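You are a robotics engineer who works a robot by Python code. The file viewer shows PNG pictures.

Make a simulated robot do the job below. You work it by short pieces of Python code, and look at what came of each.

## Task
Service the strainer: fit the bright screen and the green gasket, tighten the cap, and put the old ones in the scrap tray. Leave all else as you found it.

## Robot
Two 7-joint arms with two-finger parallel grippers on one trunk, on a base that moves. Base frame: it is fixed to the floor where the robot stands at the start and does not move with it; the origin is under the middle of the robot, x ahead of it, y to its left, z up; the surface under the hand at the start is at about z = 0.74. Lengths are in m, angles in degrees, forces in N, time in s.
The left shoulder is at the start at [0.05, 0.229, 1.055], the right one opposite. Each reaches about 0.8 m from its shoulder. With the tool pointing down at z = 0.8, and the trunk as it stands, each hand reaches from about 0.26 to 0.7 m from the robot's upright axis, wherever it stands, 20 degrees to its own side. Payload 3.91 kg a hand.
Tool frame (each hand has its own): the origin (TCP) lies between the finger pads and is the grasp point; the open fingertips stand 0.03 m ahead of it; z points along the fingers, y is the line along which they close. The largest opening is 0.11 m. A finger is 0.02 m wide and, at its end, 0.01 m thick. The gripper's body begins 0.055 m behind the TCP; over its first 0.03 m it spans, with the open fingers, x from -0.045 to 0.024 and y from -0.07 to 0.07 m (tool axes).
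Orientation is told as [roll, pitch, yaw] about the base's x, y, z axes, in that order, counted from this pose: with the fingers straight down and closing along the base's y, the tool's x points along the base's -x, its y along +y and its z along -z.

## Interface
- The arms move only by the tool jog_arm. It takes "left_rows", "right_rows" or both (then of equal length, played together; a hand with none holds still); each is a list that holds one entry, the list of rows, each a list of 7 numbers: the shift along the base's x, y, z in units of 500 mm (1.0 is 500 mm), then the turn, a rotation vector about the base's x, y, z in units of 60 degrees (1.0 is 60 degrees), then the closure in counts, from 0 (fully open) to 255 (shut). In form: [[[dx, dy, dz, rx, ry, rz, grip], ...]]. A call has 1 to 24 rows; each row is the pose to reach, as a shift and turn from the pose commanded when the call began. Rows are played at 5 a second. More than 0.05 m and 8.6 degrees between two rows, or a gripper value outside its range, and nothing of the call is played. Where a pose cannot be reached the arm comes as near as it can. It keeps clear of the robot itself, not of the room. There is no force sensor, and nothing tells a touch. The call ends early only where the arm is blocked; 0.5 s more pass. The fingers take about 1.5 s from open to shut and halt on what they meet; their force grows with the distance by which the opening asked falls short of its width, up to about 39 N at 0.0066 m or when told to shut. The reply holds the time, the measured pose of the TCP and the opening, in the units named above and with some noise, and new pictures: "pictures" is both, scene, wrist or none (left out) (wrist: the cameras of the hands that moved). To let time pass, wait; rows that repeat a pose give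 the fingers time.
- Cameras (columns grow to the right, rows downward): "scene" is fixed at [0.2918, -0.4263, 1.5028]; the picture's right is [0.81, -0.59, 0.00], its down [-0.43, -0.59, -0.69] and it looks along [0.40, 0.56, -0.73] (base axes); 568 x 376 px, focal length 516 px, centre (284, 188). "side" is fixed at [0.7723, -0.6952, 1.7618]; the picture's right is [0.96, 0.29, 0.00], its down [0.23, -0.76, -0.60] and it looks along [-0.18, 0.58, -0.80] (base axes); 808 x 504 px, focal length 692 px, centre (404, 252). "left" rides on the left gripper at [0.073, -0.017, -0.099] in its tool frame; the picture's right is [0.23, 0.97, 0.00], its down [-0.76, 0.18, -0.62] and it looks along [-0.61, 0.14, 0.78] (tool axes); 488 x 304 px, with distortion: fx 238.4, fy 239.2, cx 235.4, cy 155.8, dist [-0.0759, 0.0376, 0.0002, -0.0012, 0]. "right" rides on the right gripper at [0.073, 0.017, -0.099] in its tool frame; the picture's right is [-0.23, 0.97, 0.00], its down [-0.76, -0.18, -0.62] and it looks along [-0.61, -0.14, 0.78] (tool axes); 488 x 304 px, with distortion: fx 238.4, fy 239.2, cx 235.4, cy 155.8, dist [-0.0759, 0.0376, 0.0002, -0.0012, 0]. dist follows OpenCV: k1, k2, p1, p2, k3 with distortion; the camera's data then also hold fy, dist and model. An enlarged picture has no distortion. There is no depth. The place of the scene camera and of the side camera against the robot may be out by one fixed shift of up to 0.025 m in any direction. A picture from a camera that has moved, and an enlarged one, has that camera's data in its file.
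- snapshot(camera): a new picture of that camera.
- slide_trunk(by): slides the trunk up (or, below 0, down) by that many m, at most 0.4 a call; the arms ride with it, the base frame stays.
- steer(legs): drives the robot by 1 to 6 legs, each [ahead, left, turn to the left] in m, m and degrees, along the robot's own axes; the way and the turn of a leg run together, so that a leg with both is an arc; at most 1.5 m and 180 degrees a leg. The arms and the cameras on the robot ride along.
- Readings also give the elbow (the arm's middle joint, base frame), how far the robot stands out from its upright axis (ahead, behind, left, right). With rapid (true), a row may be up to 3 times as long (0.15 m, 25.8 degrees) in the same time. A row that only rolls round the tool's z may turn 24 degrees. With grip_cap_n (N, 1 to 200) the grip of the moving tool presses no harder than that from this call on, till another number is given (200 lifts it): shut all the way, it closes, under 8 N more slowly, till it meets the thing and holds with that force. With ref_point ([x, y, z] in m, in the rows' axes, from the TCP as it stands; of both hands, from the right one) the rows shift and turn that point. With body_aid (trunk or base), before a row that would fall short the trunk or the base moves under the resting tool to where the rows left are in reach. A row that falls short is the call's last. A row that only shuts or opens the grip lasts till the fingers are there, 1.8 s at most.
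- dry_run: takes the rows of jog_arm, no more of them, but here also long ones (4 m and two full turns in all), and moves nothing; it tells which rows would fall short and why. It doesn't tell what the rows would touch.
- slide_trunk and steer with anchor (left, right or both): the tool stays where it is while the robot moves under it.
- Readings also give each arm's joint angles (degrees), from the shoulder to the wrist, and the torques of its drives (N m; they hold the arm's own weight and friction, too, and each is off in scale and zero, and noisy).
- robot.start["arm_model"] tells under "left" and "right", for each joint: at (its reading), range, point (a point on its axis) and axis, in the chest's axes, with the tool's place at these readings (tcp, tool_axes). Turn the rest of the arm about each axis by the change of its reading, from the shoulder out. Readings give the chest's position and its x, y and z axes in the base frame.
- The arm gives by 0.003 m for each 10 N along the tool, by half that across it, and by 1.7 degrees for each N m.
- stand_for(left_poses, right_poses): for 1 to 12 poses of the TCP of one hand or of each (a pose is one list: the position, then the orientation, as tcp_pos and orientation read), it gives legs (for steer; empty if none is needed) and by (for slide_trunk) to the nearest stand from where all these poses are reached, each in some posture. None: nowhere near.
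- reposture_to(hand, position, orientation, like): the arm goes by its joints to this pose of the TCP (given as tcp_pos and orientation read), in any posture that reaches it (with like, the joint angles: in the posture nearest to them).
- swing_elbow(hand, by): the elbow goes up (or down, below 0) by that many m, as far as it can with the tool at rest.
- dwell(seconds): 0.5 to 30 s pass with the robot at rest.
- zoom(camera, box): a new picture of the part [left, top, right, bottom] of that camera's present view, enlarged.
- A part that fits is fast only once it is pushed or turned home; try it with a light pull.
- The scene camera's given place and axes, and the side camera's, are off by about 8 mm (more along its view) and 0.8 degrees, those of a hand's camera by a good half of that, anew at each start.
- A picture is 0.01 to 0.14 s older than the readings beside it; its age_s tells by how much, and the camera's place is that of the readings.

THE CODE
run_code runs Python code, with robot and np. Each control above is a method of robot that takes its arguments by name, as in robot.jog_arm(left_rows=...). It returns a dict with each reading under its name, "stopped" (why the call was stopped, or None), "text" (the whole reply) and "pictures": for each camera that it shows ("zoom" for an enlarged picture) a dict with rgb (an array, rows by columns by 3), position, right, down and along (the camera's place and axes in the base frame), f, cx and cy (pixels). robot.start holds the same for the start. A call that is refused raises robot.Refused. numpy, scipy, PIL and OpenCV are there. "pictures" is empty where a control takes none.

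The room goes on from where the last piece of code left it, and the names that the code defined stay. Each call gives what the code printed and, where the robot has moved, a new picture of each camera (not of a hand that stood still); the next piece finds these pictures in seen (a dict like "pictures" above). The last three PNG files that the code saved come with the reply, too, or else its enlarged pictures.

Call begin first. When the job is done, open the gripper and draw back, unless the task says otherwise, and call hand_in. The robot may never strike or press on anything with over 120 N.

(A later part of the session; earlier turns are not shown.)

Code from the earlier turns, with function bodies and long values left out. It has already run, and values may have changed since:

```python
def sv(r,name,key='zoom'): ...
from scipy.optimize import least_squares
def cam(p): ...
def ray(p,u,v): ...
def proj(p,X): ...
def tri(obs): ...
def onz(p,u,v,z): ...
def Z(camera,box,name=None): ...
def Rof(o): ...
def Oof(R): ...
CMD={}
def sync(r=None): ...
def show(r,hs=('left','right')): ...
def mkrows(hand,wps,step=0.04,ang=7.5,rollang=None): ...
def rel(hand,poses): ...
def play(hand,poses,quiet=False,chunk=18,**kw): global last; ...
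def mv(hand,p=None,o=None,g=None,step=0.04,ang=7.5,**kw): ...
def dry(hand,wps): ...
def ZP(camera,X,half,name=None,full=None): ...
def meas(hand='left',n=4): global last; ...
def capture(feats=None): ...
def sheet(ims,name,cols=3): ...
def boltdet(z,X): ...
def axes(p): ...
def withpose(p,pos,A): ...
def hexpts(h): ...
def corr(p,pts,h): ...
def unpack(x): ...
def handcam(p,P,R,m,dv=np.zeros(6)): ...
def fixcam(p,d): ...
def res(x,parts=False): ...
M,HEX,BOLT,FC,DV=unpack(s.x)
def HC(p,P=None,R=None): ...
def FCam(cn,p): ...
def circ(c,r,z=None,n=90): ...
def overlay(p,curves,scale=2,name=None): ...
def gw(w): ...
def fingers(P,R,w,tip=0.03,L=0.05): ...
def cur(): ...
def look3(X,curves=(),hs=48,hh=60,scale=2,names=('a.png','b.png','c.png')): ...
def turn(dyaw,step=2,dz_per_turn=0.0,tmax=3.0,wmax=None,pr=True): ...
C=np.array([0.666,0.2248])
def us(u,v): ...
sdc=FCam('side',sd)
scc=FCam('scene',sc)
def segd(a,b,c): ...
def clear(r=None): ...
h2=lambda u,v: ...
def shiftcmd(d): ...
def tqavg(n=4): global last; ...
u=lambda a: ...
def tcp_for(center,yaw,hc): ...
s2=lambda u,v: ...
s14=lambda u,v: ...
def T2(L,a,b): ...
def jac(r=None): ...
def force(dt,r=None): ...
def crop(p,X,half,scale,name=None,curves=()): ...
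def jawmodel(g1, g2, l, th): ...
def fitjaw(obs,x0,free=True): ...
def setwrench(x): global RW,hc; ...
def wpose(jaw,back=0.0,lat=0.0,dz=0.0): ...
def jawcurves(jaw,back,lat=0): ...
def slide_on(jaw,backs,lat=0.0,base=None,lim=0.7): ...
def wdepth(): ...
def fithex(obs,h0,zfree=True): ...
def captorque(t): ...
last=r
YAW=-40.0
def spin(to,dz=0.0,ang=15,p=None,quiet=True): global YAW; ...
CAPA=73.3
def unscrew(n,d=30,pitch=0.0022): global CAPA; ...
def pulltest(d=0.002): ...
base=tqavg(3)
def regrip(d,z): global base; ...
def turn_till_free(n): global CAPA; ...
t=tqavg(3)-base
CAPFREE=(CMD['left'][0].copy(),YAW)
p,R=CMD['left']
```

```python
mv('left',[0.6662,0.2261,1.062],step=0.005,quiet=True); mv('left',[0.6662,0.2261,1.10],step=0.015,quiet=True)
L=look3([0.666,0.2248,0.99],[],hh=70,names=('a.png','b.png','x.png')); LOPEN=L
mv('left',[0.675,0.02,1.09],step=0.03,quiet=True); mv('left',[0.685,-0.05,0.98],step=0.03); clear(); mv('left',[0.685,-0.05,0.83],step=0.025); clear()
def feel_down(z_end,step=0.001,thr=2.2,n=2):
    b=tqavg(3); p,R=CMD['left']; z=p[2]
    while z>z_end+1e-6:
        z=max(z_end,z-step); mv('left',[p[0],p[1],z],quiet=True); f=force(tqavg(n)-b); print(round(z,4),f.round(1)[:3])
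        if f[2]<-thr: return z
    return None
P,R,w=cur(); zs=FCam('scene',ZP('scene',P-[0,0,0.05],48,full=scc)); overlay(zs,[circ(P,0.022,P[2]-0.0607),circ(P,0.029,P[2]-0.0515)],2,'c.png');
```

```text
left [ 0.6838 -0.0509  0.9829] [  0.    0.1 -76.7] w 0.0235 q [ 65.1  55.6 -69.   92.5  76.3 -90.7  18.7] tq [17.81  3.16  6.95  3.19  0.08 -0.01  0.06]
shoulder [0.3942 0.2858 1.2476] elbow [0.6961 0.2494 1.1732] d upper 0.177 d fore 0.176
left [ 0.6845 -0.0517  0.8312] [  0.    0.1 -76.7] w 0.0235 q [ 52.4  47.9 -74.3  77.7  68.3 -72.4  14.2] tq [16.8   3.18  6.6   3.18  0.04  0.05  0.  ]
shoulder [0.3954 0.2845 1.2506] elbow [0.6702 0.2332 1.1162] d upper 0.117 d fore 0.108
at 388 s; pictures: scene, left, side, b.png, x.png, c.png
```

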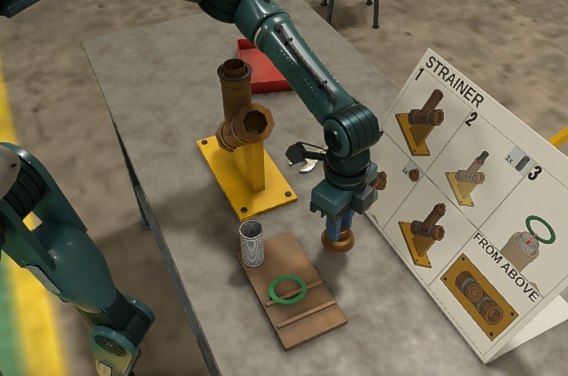

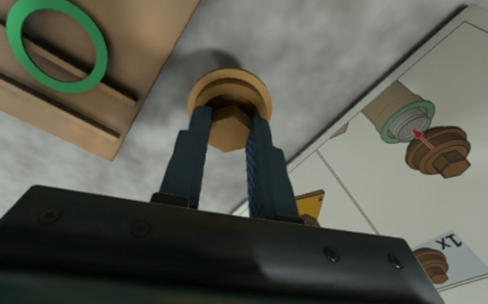

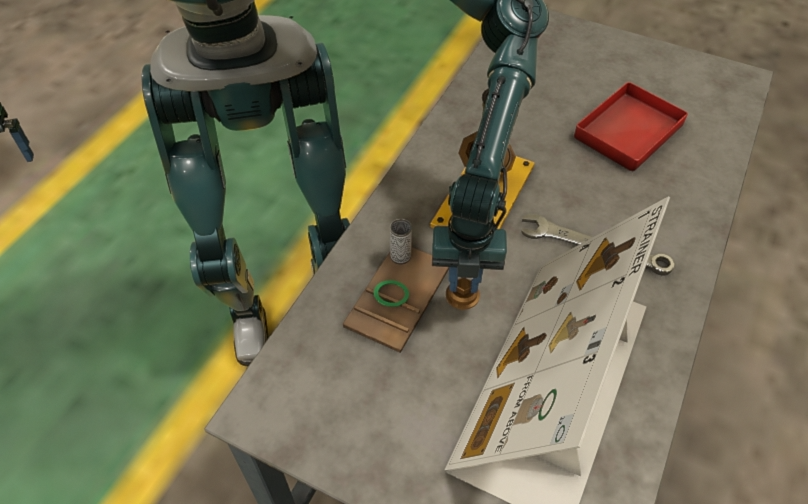

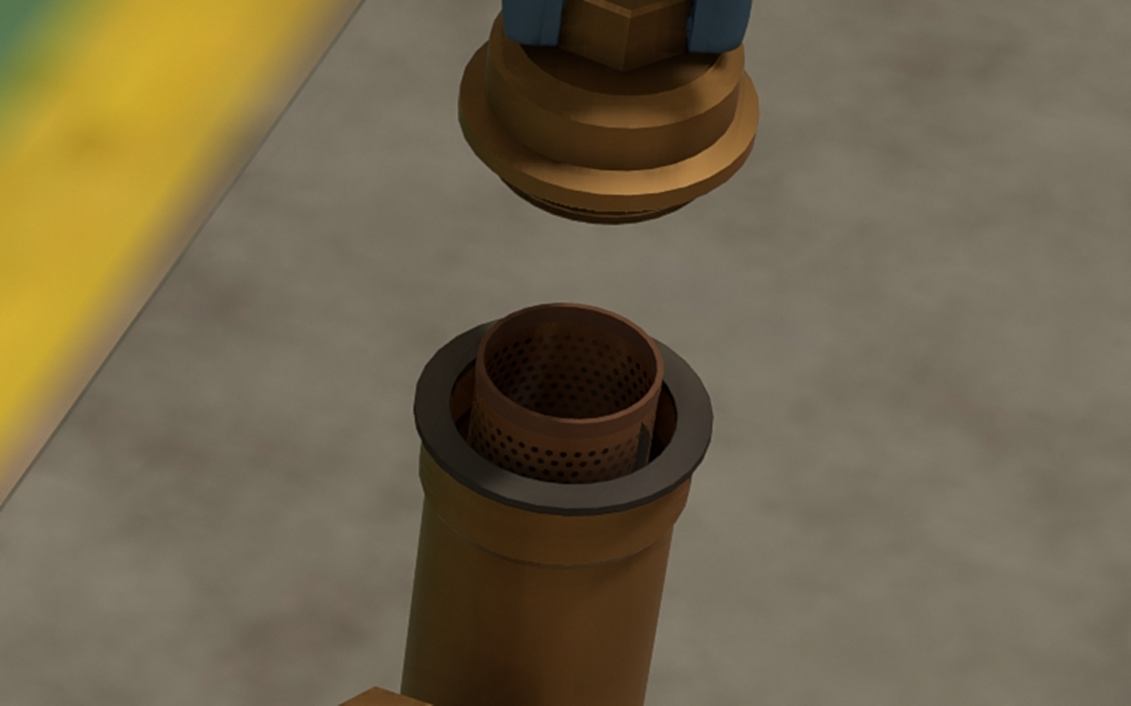

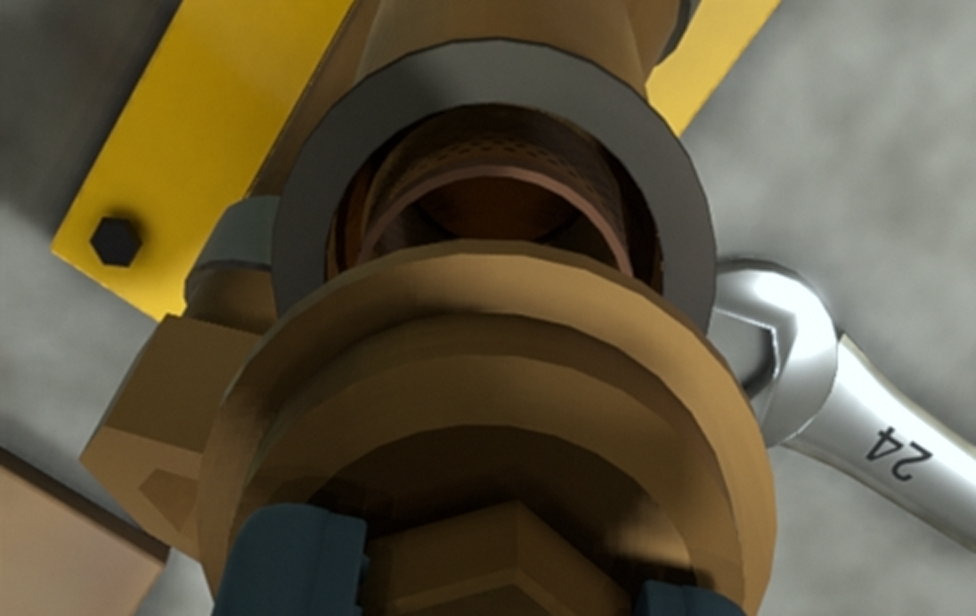

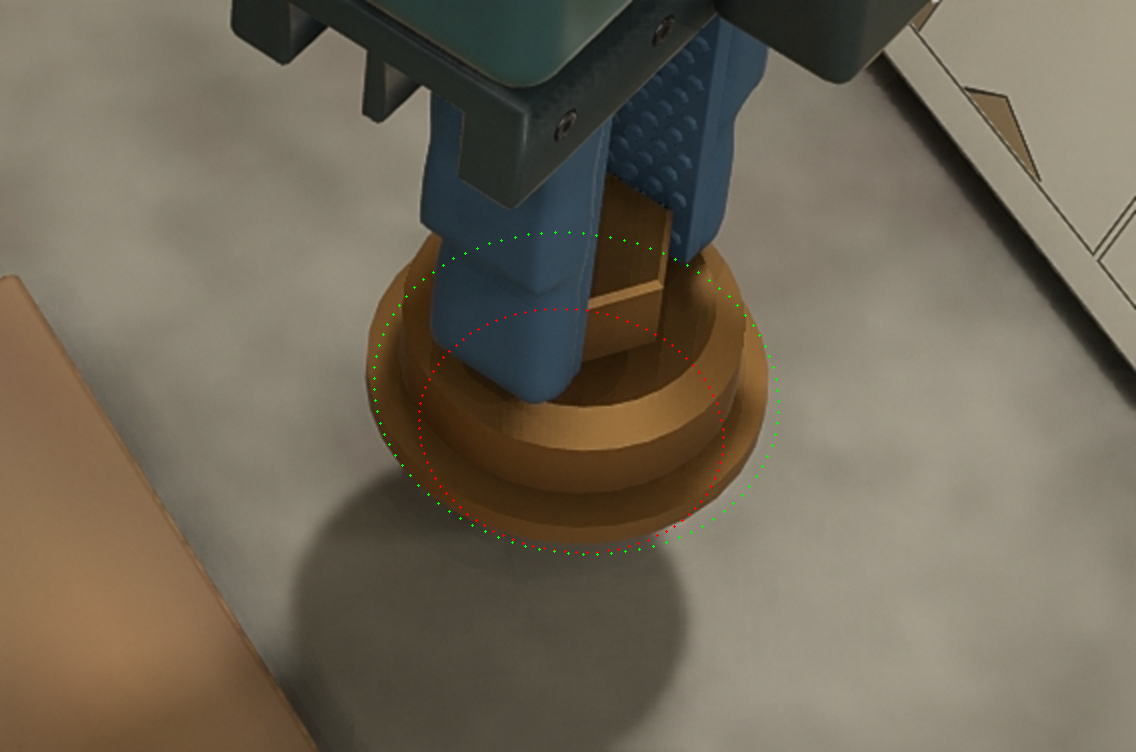

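```python
r=robot.swing_elbow(hand='left',by=0.05); last=r; show(r,['left']); clear(); print(CMD['left'][0])
mv('left',[0.685,-0.05,0.806],step=0.012); clear()
zc=feel_down(0.796); print(zc)
```

```text
left [ 0.6843 -0.0516  0.8315] [ -0.1   0.1 -76.7] w 0.0235 q [ 67.8  48.3 -99.3  77.4  80.2 -61.8  17.2] tq [17.41  2.8   6.27  2.11  0.03 -0.15  0.  ]
shoulder [0.3942 0.2853 1.2513] elbow [0.6868 0.2109 1.1646] d upper 0.167 d fore 0.153
[ 0.685 -0.05   0.83 ]
left [ 0.6841 -0.0501  0.8073] [ -0.1   0.1 -76.8] w 0.0235 q [  66.2   46.1 -101.1   73.6   80.7  -58.6   16.2] tq [17.59  2.4   5.93  1.58  0.02  0.04  0.04]
shoulder [0.3943 0.2852 1.251 ] elbow [0.6766 0.206  1.1552] d upper 0.157 d fore 0.143
0.805 [-0.   0.2  0. ]
0.804 [ 0.7 -1.7 -1.7]
0.803 [ 0.1 -2.  -1.4]
0.802 [ 0.1 -1.5 -1.3]
0.801 [-0.6 -0.8 -0.3]
0.8 [ 0.1 -0.4 -0.9]
0.799 [-0.6  0.  -2.1]
0.798 [ 2.6 -2.  -9.2]
0.798
at 403 s; pictures: scene, left, side
```

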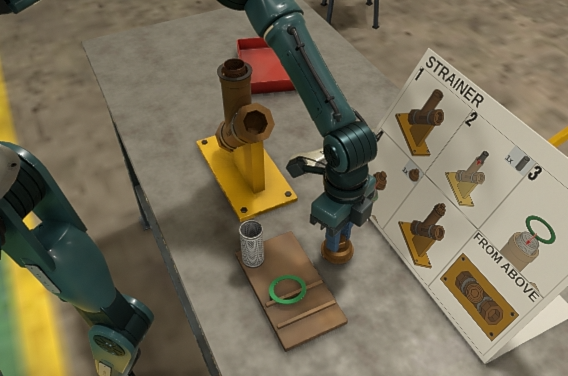

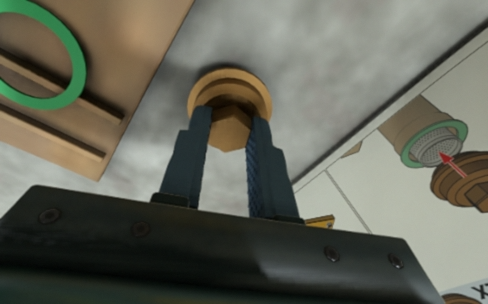

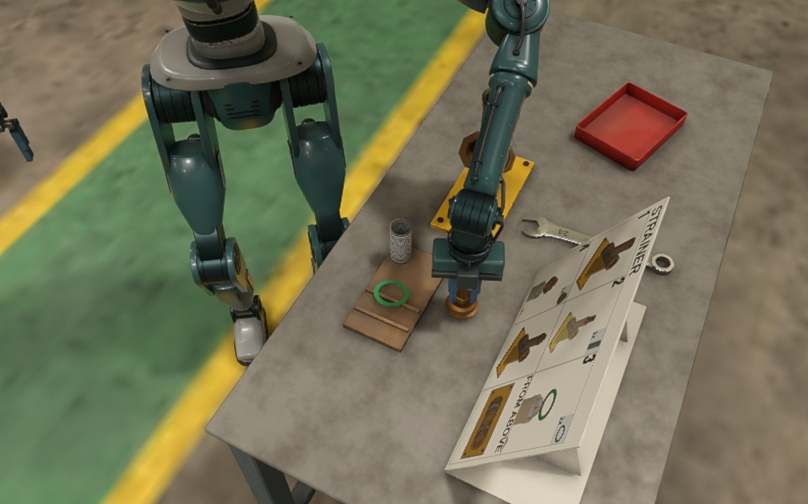

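```python
mv('left',[0.685,-0.05,0.7991],quiet=True); CAPPARK=(CMD['left'][0].copy(),YAW)
mv('left',g=gw(0.045),quiet=True); mv('left',[0.685,-0.05,0.87],step=0.02,quiet=True)
mv('left',[0.60,-0.10,0.90],quiet=True); tqavg(1); clear()
full=HC(robot.snapshot(camera='left')['pictures']['left'])
G1=HC(ZP('left',[0.566,-0.066,0.76],55,full=full)); overlay(G1,[],2,'a.png')
Gs=FCam('scene',ZP('scene',[0.566,-0.066,0.76],48,full=scc)); Gd=FCam('side',ZP('side',[0.566,-0.066,0.76],68,full=sdc)); overlay(Gs,[],2,'b.png'); overlay(Gd,[],1.4,'c.png');
```

```text
shoulder [0.3942 0.2855 1.251 ] elbow [0.6769 0.1692 1.1885] d upper 0.197 d fore 0.196
at 407 s; pictures: scene, left, side, a.png, b.png, c.png
```

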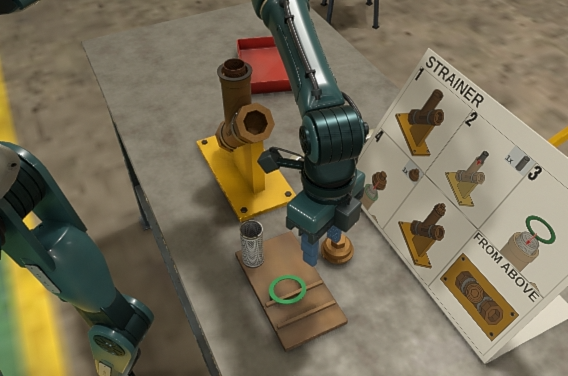

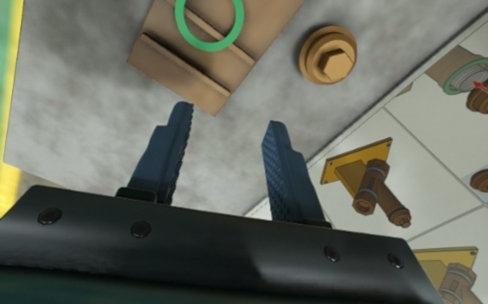

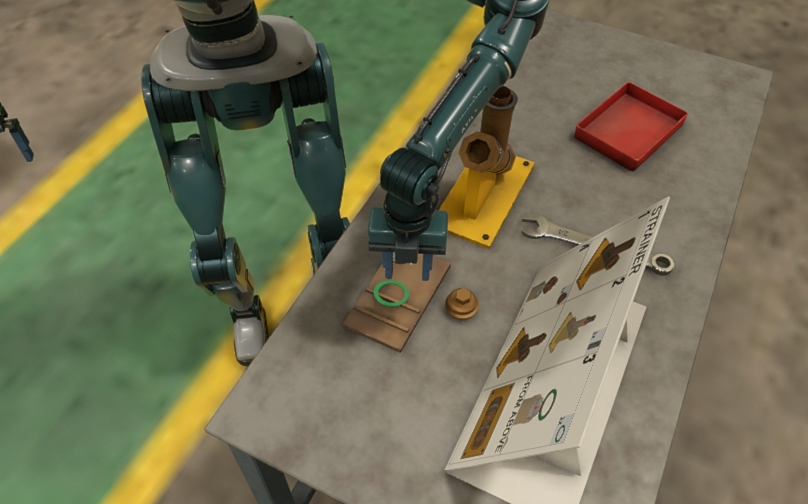

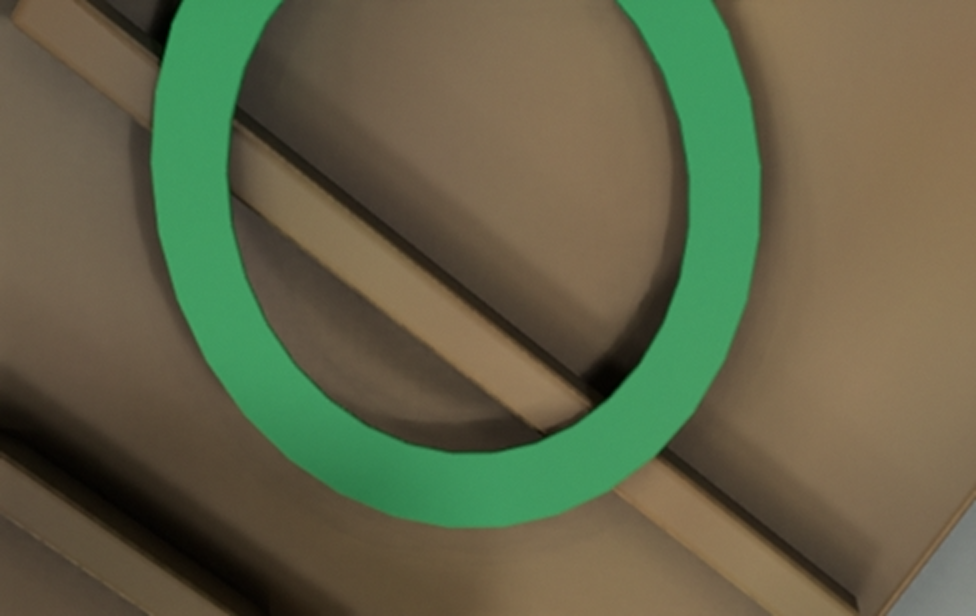

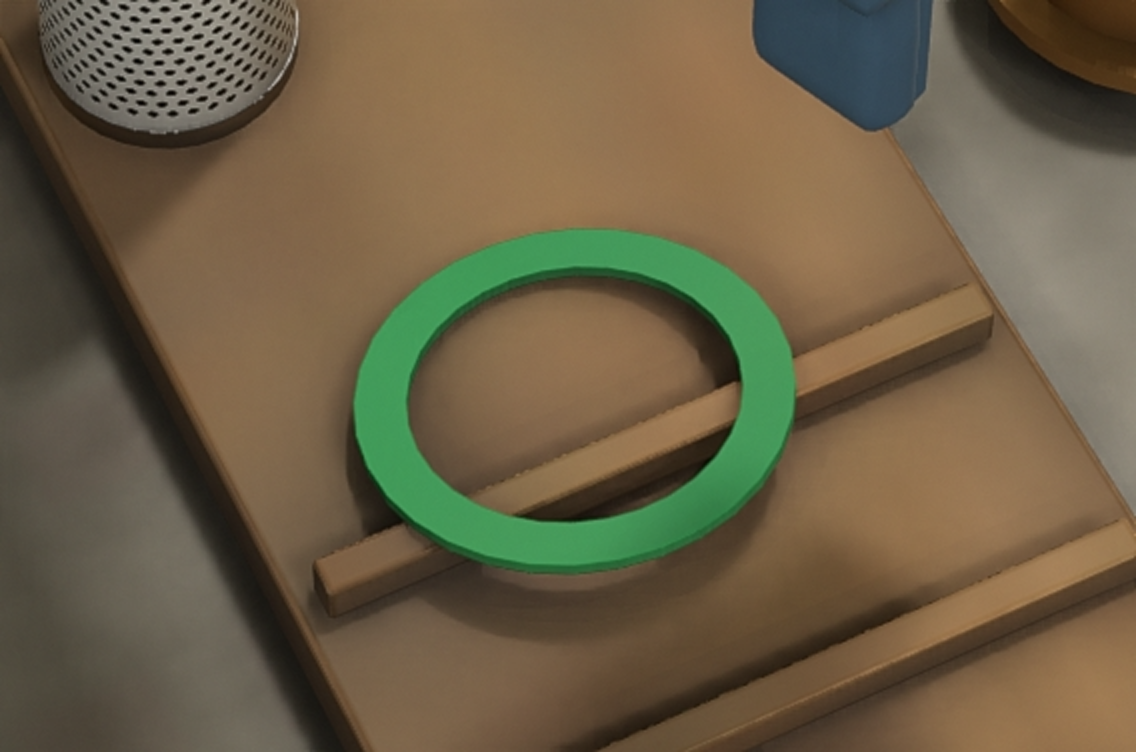

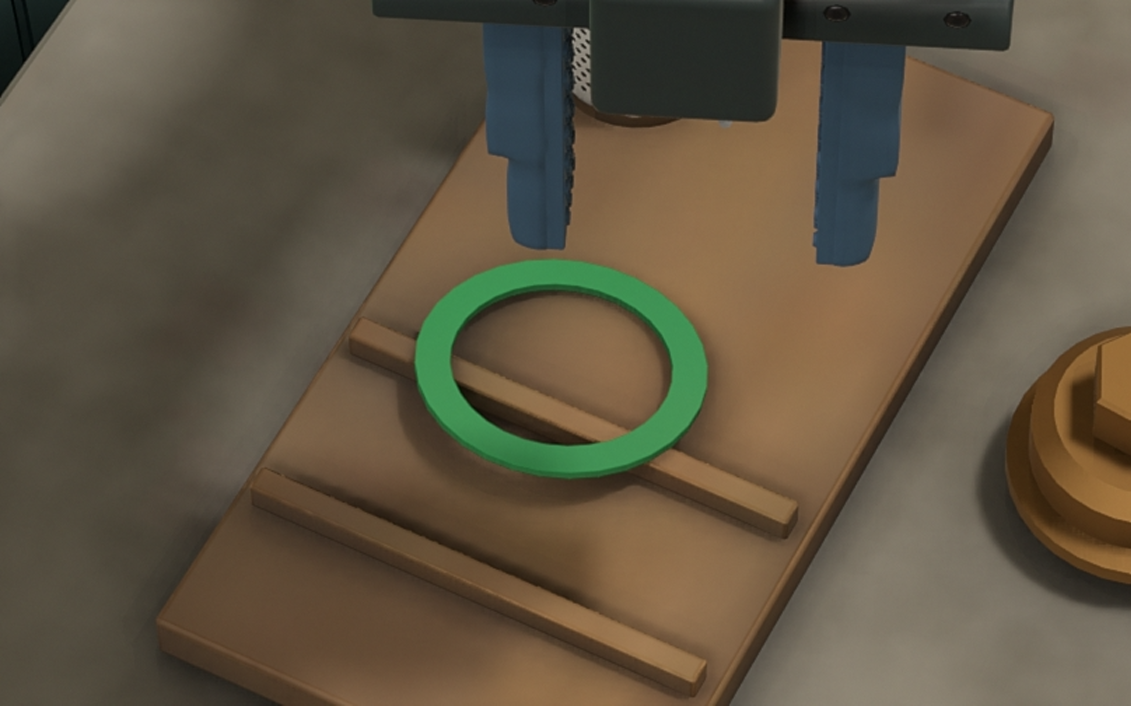

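```python
mv('left',[0.62,-0.05,1.08],quiet=True); spin(-27.5,p=[0.64,0.235,1.08],ang=5); mv('left',g=gw(0.074)); tqavg(1)
cs=[circ(C,0.0302,0.9773),circ(C,0.0232,0.9773),circ(C,0.0187,0.990),circ(C,0.028,0.960)]
L=look3([0.666,0.2248,0.98],cs,hh=60); LO=L
full=HC(robot.snapshot(camera='left')['pictures']['left']); TR1=HC(ZP('left',[0.91,0.49,0.76],85,full=full))
```

```text
left [0.6378 0.2324 1.081 ] [  0.   -0.2 -27.3] w 0.0742 q [ 93.  116.4 -85.5 139.1  94.5 -95.5  56.6] tq [-0.17 -0.89  5.3   0.    0.1   0.   -0.02]
at 412 s; pictures: scene, left, side, a.png, b.png, c.png
```

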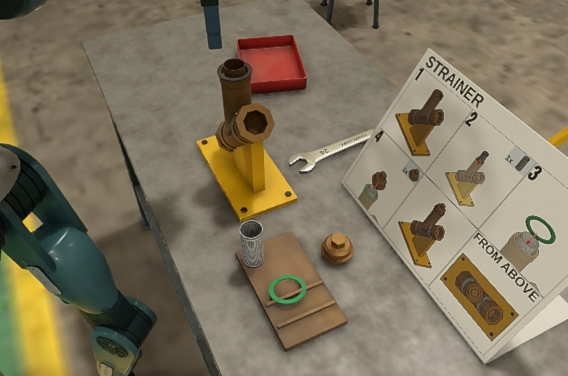

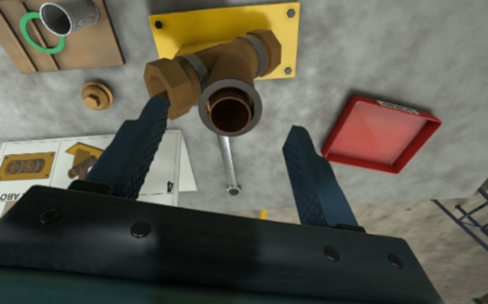

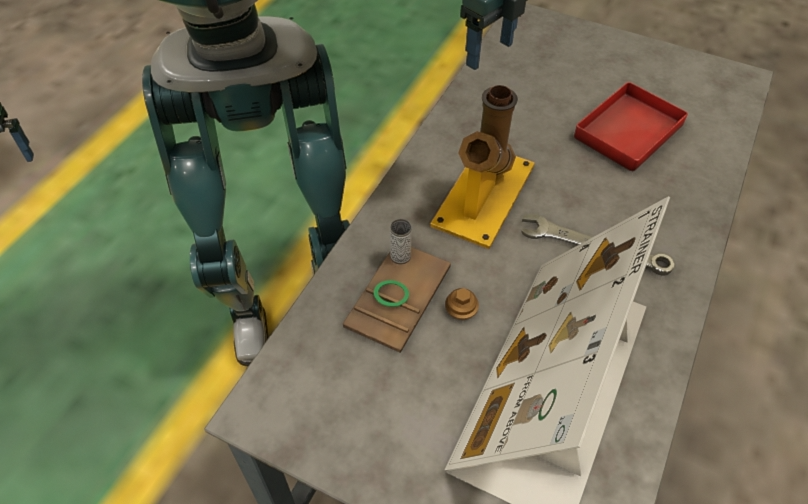

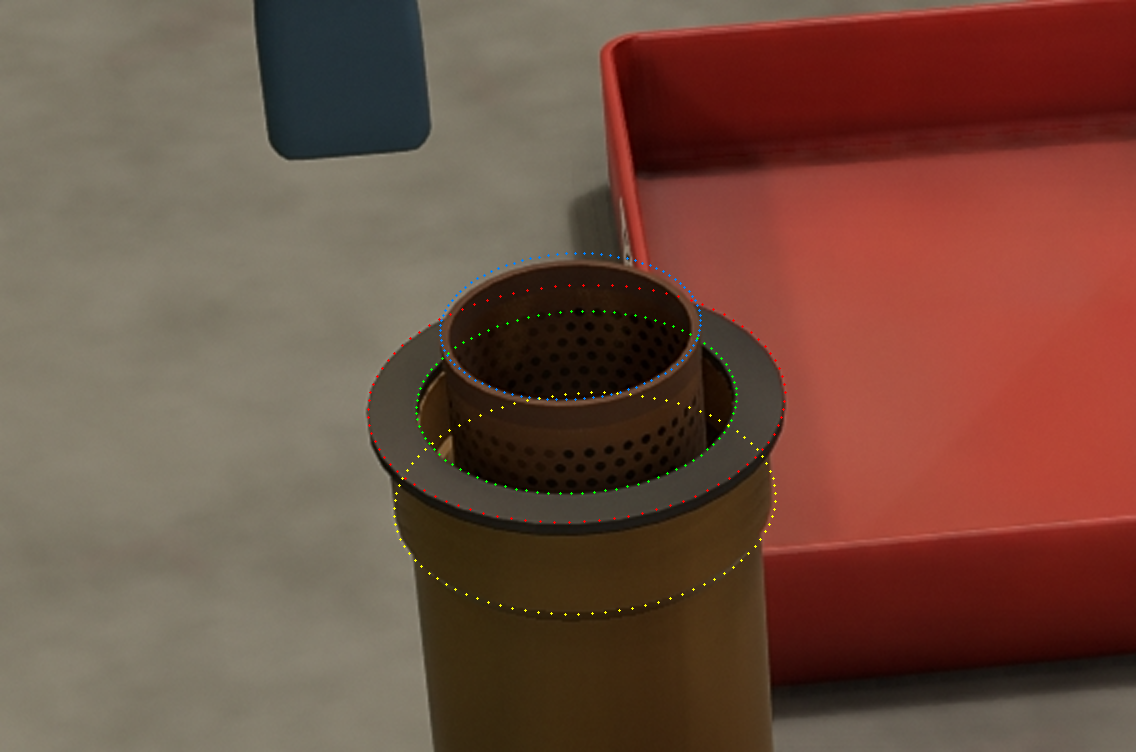

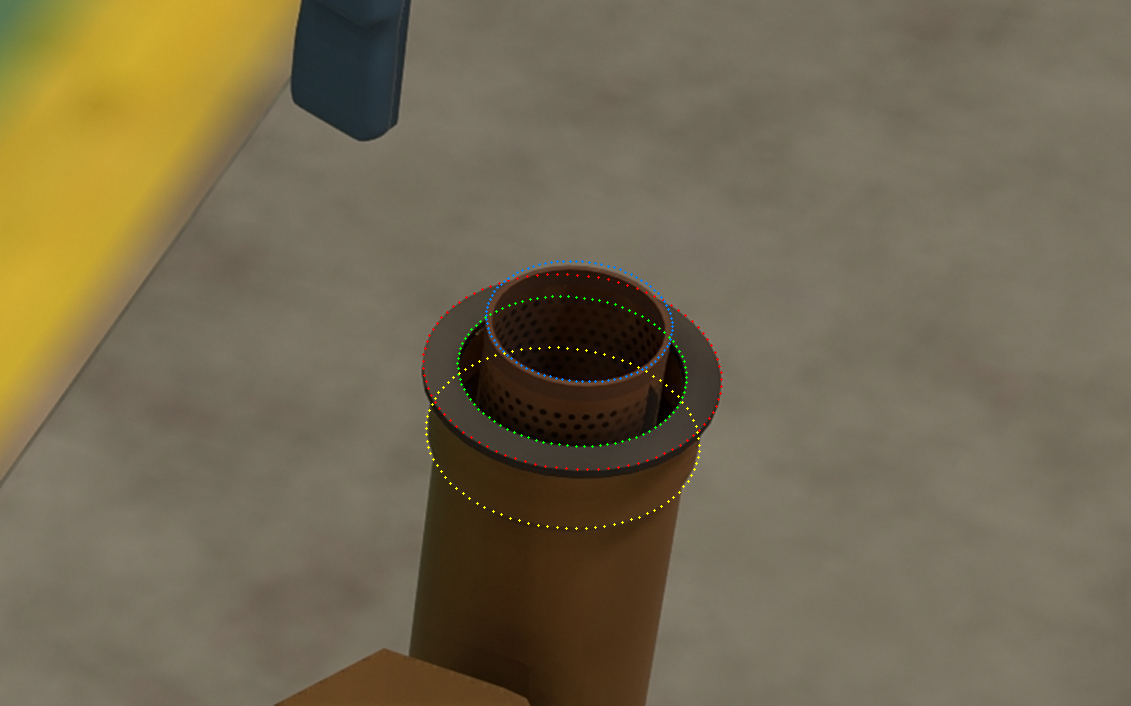

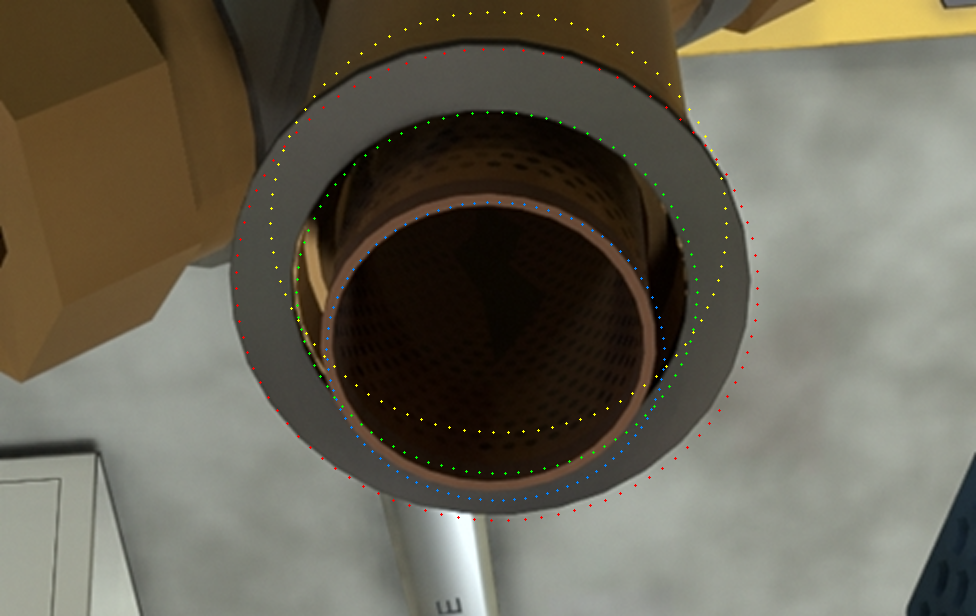

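```python
from scipy.ndimage import map_coordinates, gaussian_filter
def edgefit(views,model,x0,scale,rng=(8,4,2.5),chan=None,minG=3.0):
    "views: list of pictures; model(x)-> list of (N,3) closed curves; fits x to picture edges"
    x=np.array(x0,float)
    ims=[gaussian_filter((p['rgb'].astype(float) if chan is None else chan(p['rgb'].astype(float))[...,None]),(0.8,0.8,0)) for p in views]
    for R_ in rng:
        obs=[]
        for vi,(p,im) in enumerate(zip(views,ims)):
            H,W=im.shape[:2]
            for ci,c in enumerate(model(x)):
                q=proj(p,c); tg=np.gradient(q,axis=0); nn=np.stack([tg[:,1],-tg[:,0]],1); nn/=np.linalg.norm(nn,axis=1)[:,None]
                s_=np.arange(-R_,R_+.01,0.25); pts=q[:,None,:]+s_[None,:,None]*nn[:,None,:]
                prof=np.stack([map_coordinates(im[...,k],[pts[...,1],pts[...,0]],order=1) for k in range(im.shape[2])],-1)
                g=np.linalg.norm(np.gradient(prof,axis=1),axis=-1)*4; k=g.argmax(1)
                ok=(g.max(1)>minG)&(k>0)&(k<len(s_)-1)&(q[:,0]>R_)&(q[:,0]<W-R_-1)&(q[:,1]>R_)&(q[:,1]<H-R_-1)
                obs.append((vi,ci,np.where(ok)[0],pts[np.arange(len(q)),k][ok],nn[ok]))
        def f(xx):
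            cs=model(xx); return np.concatenate([np.sum((proj(views[vi],cs[ci][idx])-e)*nn,1) for vi,ci,idx,e,nn in obs if len(idx)])
        s=least_squares(f,x,loss='cauchy',f_scale=0.7,x_scale=scale); x=s.x
    return x,float(np.median(np.abs(s.fun))),len(s.fun)
def cmdcam(p): return handcam(p,CMD['left'][0],CMD['left'][1],M)
def handz(X,half):
    full=cmdcam(robot.snapshot(camera='left')['pictures']['left']); return cmdcam(ZP('left',X,half,full=full))
mv('left',[0.6662,0.2261,1.03],step=0.02); tqavg(1)
z=handz([0.666,0.2248,0.98],70)
mod=lambda x:[circ(x,0.0301,0.9772),circ(x,0.0229,0.9772),circ(x,0.0185,0.9891)]
x,e,n=edgefit([z],mod,[0.667,0.2262],1e-3,rng=(12,5,2.5)); print(x,e,n); overlay(z,mod(x),2,'a.png')
mod3=lambda x:[circ(x,0.0301,0.9772+x[2]),circ(x,0.0229,0.9772+x[2]),circ(x,0.0185,0.9891+x[2])]
print(edgefit([z],mod3,[*x,0],1e-3))
xs,e,n=edgefit([LO['scene'],LO['side']],lambda x:[circ(x,x[3],x[2])],[0.666,0.2248,0.9891,0.0185],1e-3,rng=(3,2)); print('screen',xs,e,n)
overlay(TR1,[],2,'b.png');
```

```text
left [0.6658 0.2253 1.0302] [  0.   -0.1 -27.4] w 0.0742 q [ 87.9 113.3 -94.2 133.1  86.4 -84.9  53.7] tq [ 1.1   0.04  5.65  1.14  0.11 -0.12  0.06]
[0.6663 0.2257] 0.3246381251531126 231
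(array([ 0.6664,  0.2257, -0.0002]), 0.3465823115629791, 228)
screen [0.6661 0.225  0.9894 0.018 ] 0.33083566597332525 142
at 414 s; pictures: scene, left, side, a.png, b.png
```

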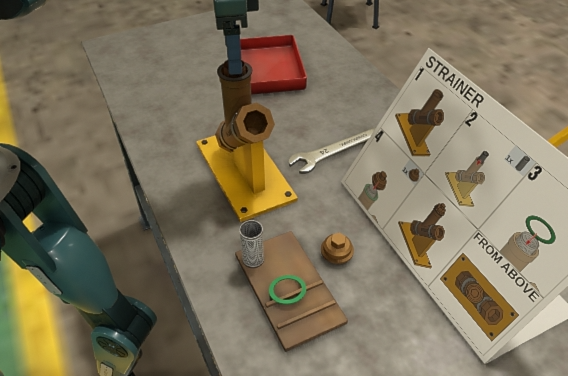

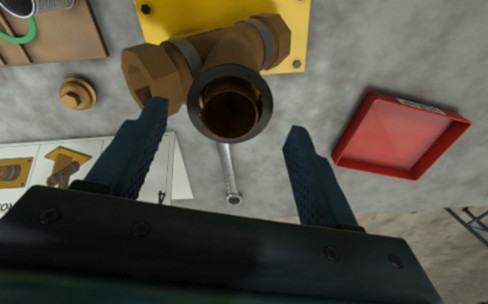

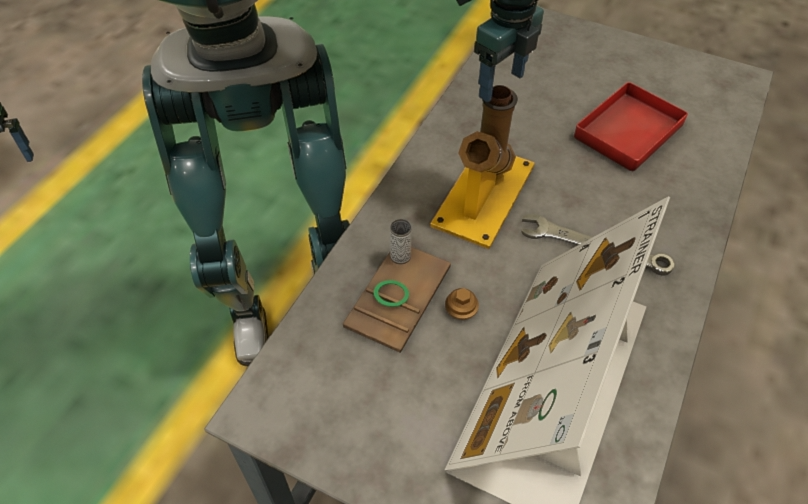

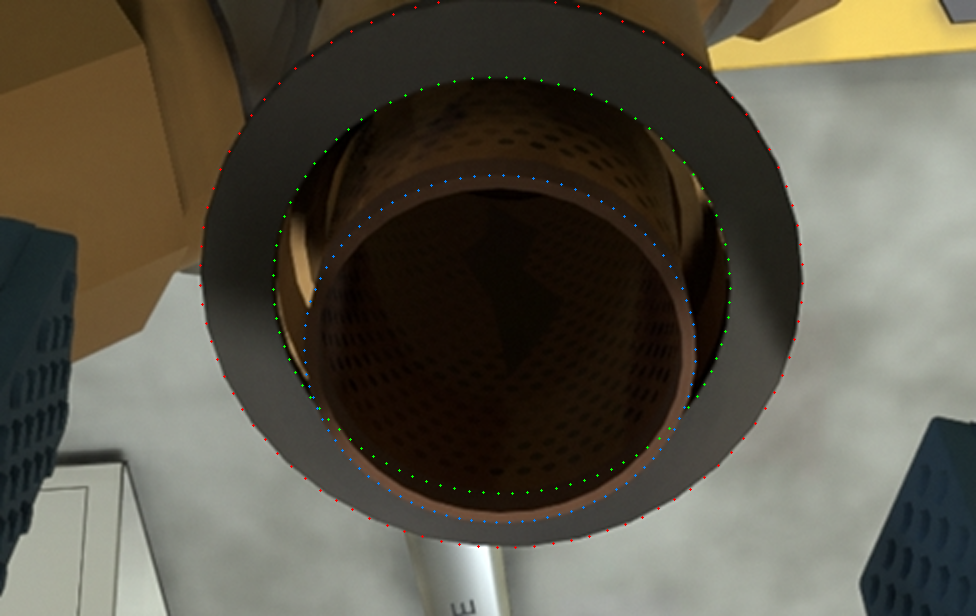

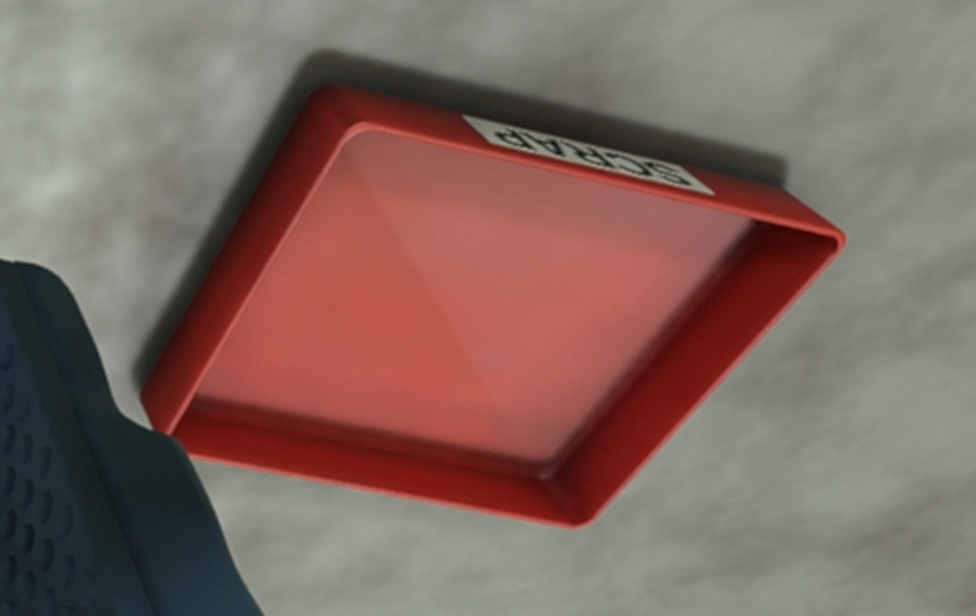

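```python
zt=FCam('side',ZP('side',[0.91,0.49,0.76],75,full=sdc))
CC=np.array([0.6663,0.2257])
mv('left',[*CC,1.002],g=gw(0.070),step=0.008); base=tqavg(2)
r=mv('left',g=255,grip_cap_n=12); tqavg(2); show(last,['left'])
mv('left',[*CC,1.008],step=0.002); print(force(tqavg(2)-base).round(1))
L=look3([0.666,0.2248,0.98],[],hh=80)
```

```text
left [0.6678 0.2244 1.0032] [  0.   -0.1 -27.3] w 0.0704 q [ 86.3 112.3 -98.4 132.1  83.  -80.2  54.1] tq [ 0.53  0.87  5.7   1.89 -0.04  0.1   0.03]
left [0.6675 0.2244 1.0029] [  0.    0.  -27.3] w 0.0594 q [ 86.2 112.3 -98.5 132.2  83.  -80.1  54.1] tq [1.6  0.67 5.07 0.9  0.04 0.02 0.03]
left [0.6675 0.2244 1.0029] [  0.    0.  -27.3] w 0.0595 q [ 86.2 112.3 -98.5 132.2  83.  -80.1  54.1] tq [ 0.79  0.49  5.39  1.19  0.08  0.   -0.05]
left [0.6665 0.2242 1.0105] [  0.    0.  -27.3] w 0.0595 q [ 86.5 112.7 -97.2 132.6  83.9 -81.3  54. ] tq [ 1.8   1.    5.84  1.69  0.1  -0.02  0.04]
[ 0.9  0.4 -0.9 -0.1  0.2  0. ]
at 420 s; pictures: scene, left, side, a.png, b.png, c.png
```

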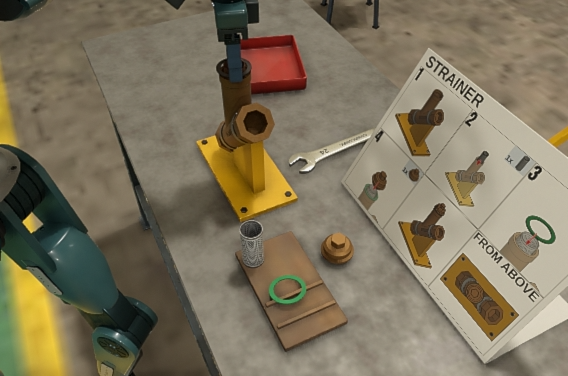

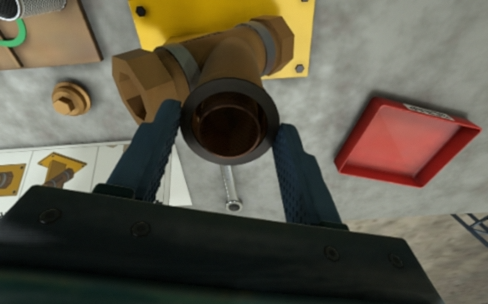

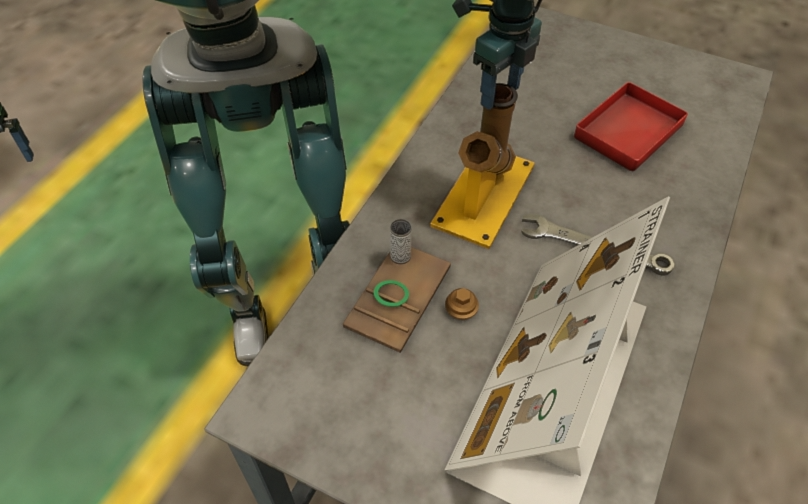

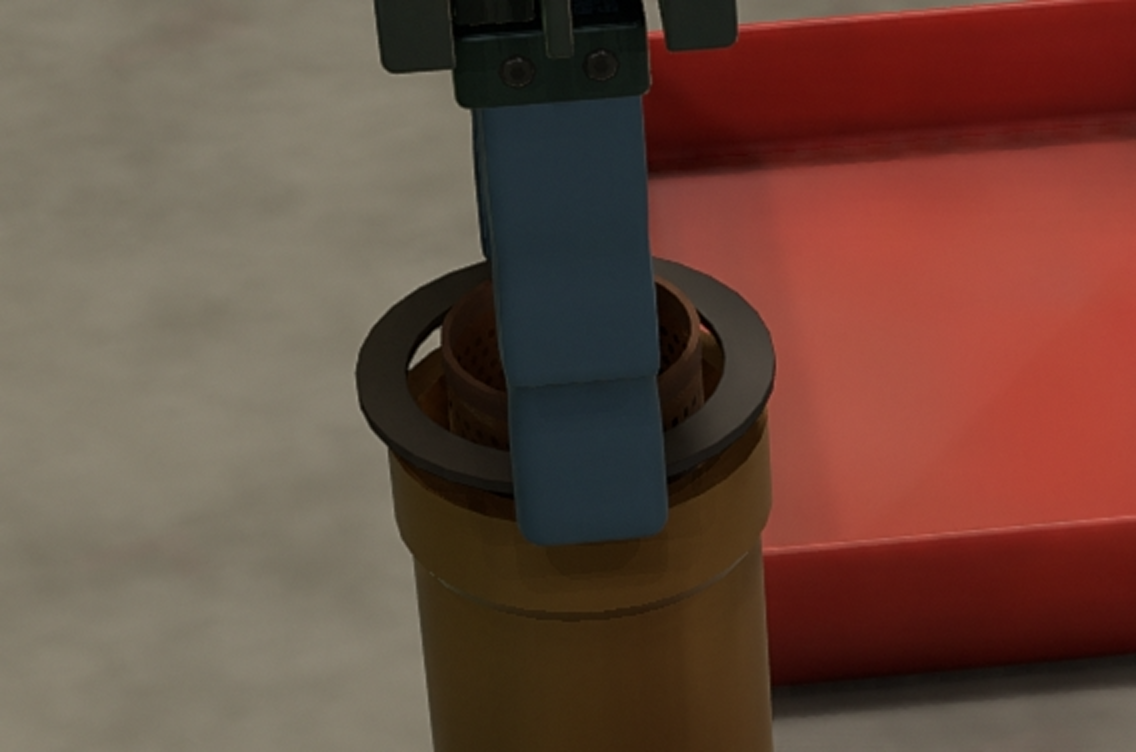

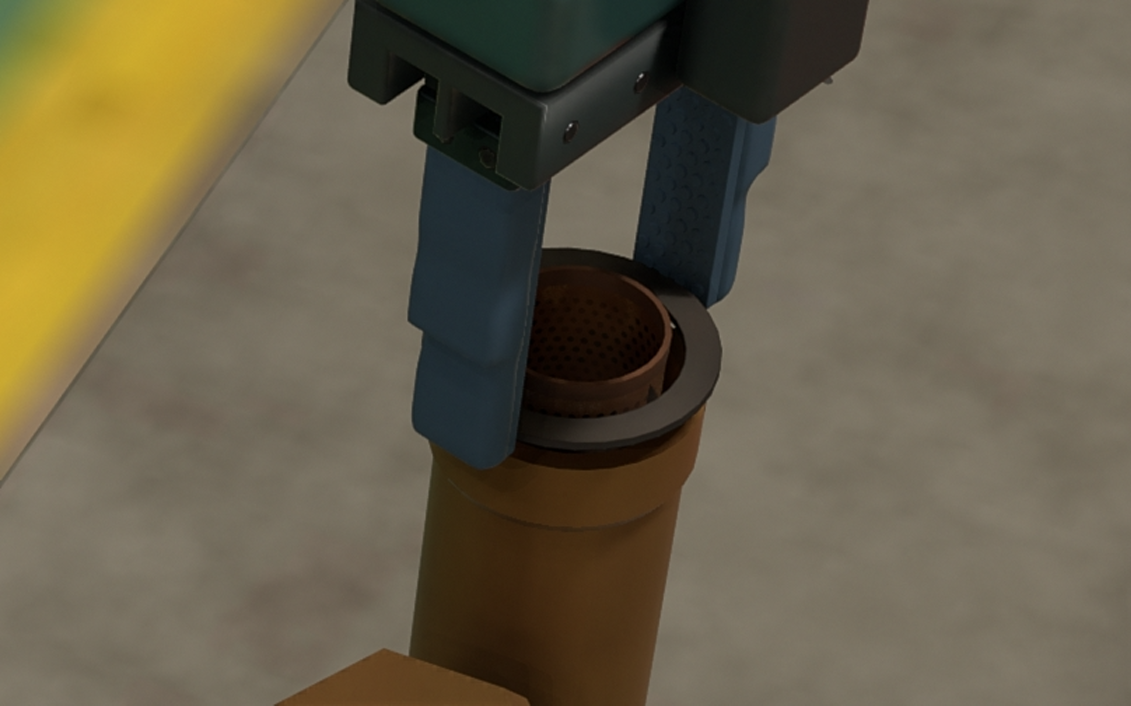

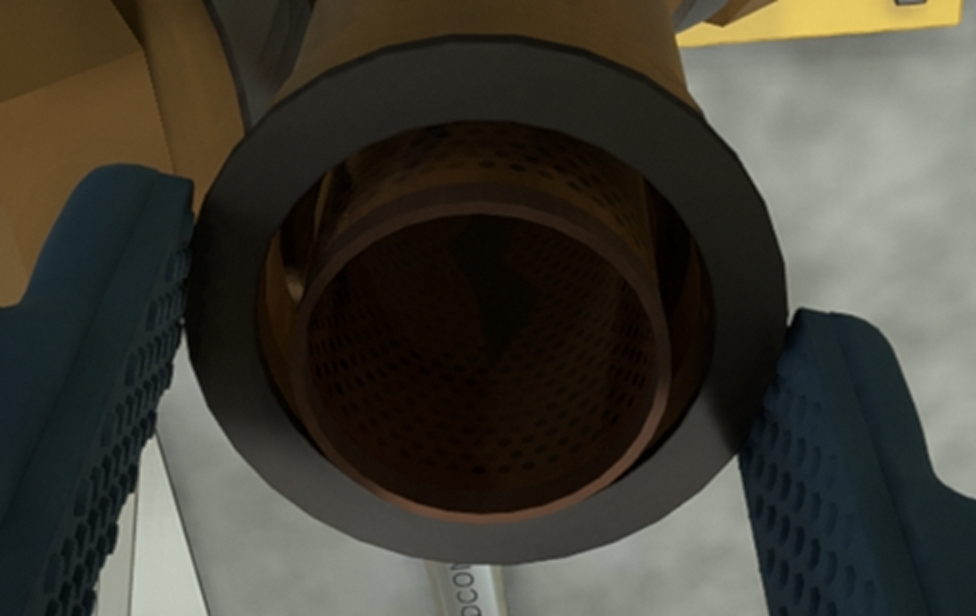

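```python
mv('left',[*CC,1.03],step=0.006,quiet=True); mv('left',[*CC,1.07],step=0.02,quiet=True)
for nme,a,b in[('d',(350,123),(575,126)),('a',(846,238),(629,82)),('b',(585,527),(686,114))]: print(nme,tri([(TR1,*s2(*a)),(sdc,*b)]))
print('floor b',onz(TR1,*s2(548,478),0.743))
mv('left',[0.80,0.38,1.05],step=0.03); 
keep=CMD['left']; r=robot.slide_trunk(by=-0.07,anchor='left'); last=r; show(r,['left']); clear()
dry('left',[([0.869,0.473,0.90],None),([0.869,0.473,0.775],None),([0.922,0.422,0.84],None)]);
```

```text
d (array([0.8038, 0.427 , 0.7767]), [0.0004, 0.0004])
a (array([0.8951, 0.6037, 0.7751]), [0.0005, 0.0005])
b (array([1.0208, 0.5363, 0.7756]), [0.0018, 0.0018])
floor b [1.0243 0.5399 0.743 ]
left [0.8007 0.3779 1.0496] [ -0.3   0.  -27.3] w 0.0595 q [ 86.8 123.7 -88.8 101.3  91.7 -88.3  11.4] tq [-2.58  1.3   7.15  0.89  0.04  0.1   0.06]
left [0.7999 0.3766 1.0512] [  0.    0.  -27.4] w 0.0595 q [  86.   122.8  -75.9  100.1   94.1 -100.1   11.7] tq [-2.15  0.66  5.99  0.65  0.07  0.02 -0.03]
shoulder [0.3936 0.2854 1.1707] elbow [0.5561 0.5479 1.1868] d upper 0.316 d fore 0.308
every row is in reach
at 426 s; pictures: scene, right, left, side
```

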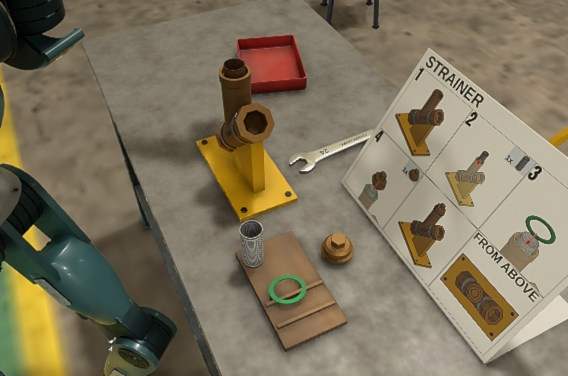

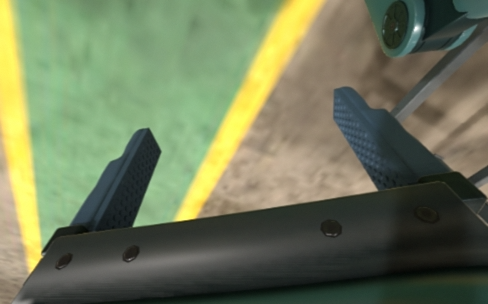

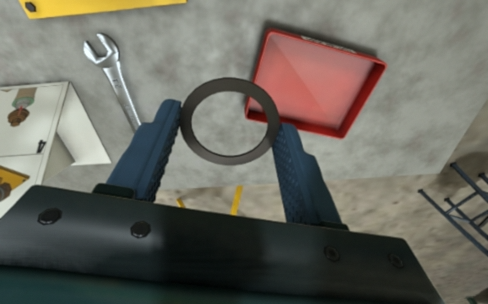

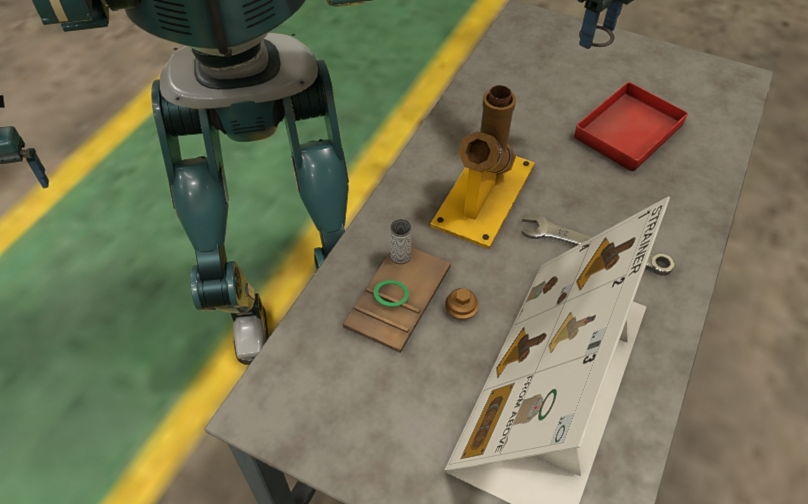

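```python
mv('left',[0.881,0.483,0.93],step=0.03,quiet=True); mv('left',[0.881,0.483,0.82],step=0.025); clear()
mv('left',[0.881,0.483,0.779],step=0.01); zc=feel_down(0.770,0.001,2.2); print(zc)
ZTRAY=CMD['left'][0][2]+0.0008-0.03
mv('left',[0.881,0.483,CMD['left'][0][2]+0.0012],quiet=True); mv('left',g=gw(0.072),quiet=True); tqavg(1); mv('left',[0.881,0.483,0.87],step=0.02)
L=look3([0.881,0.483,0.75],[],hs=60,hh=120)
```

```text
left [0.8822 0.4796 0.8208] [  0.    0.  -27.3] w 0.0595 q [  95.1  109.1 -125.7   60.1  105.2  -62.6  -18.5] tq [-1.86 -0.9   4.89 -1.35  0.09  0.08  0.01]
shoulder [0.3948 0.2847 1.1649] elbow [0.6139 0.5064 1.1469] d upper 0.282 d fore 0.291
left [0.88   0.4808 0.7802] [  0.    0.  -27.3] w 0.0595 q [ 102.9  104.8 -143.4   54.8  113.7  -55.4  -22.2] tq [-0.31 -3.69  4.16 -2.91  0.11  0.07 -0.02]
0.778 [ 0.6 -0.1 -0.9]
0.777 [ 2.7  0.5 -3.1]
0.777
left [0.8812 0.4813 0.8715] [  0.    0.  -27.3] w 0.0717 q [  92.4  113.4 -112.8   65.    98.2  -70.9  -15.8] tq [-1.59 -0.89  5.38 -1.05  0.14  0.03 -0.05]
at 437 s; pictures: scene, left, side, a.png, b.png, c.png
```

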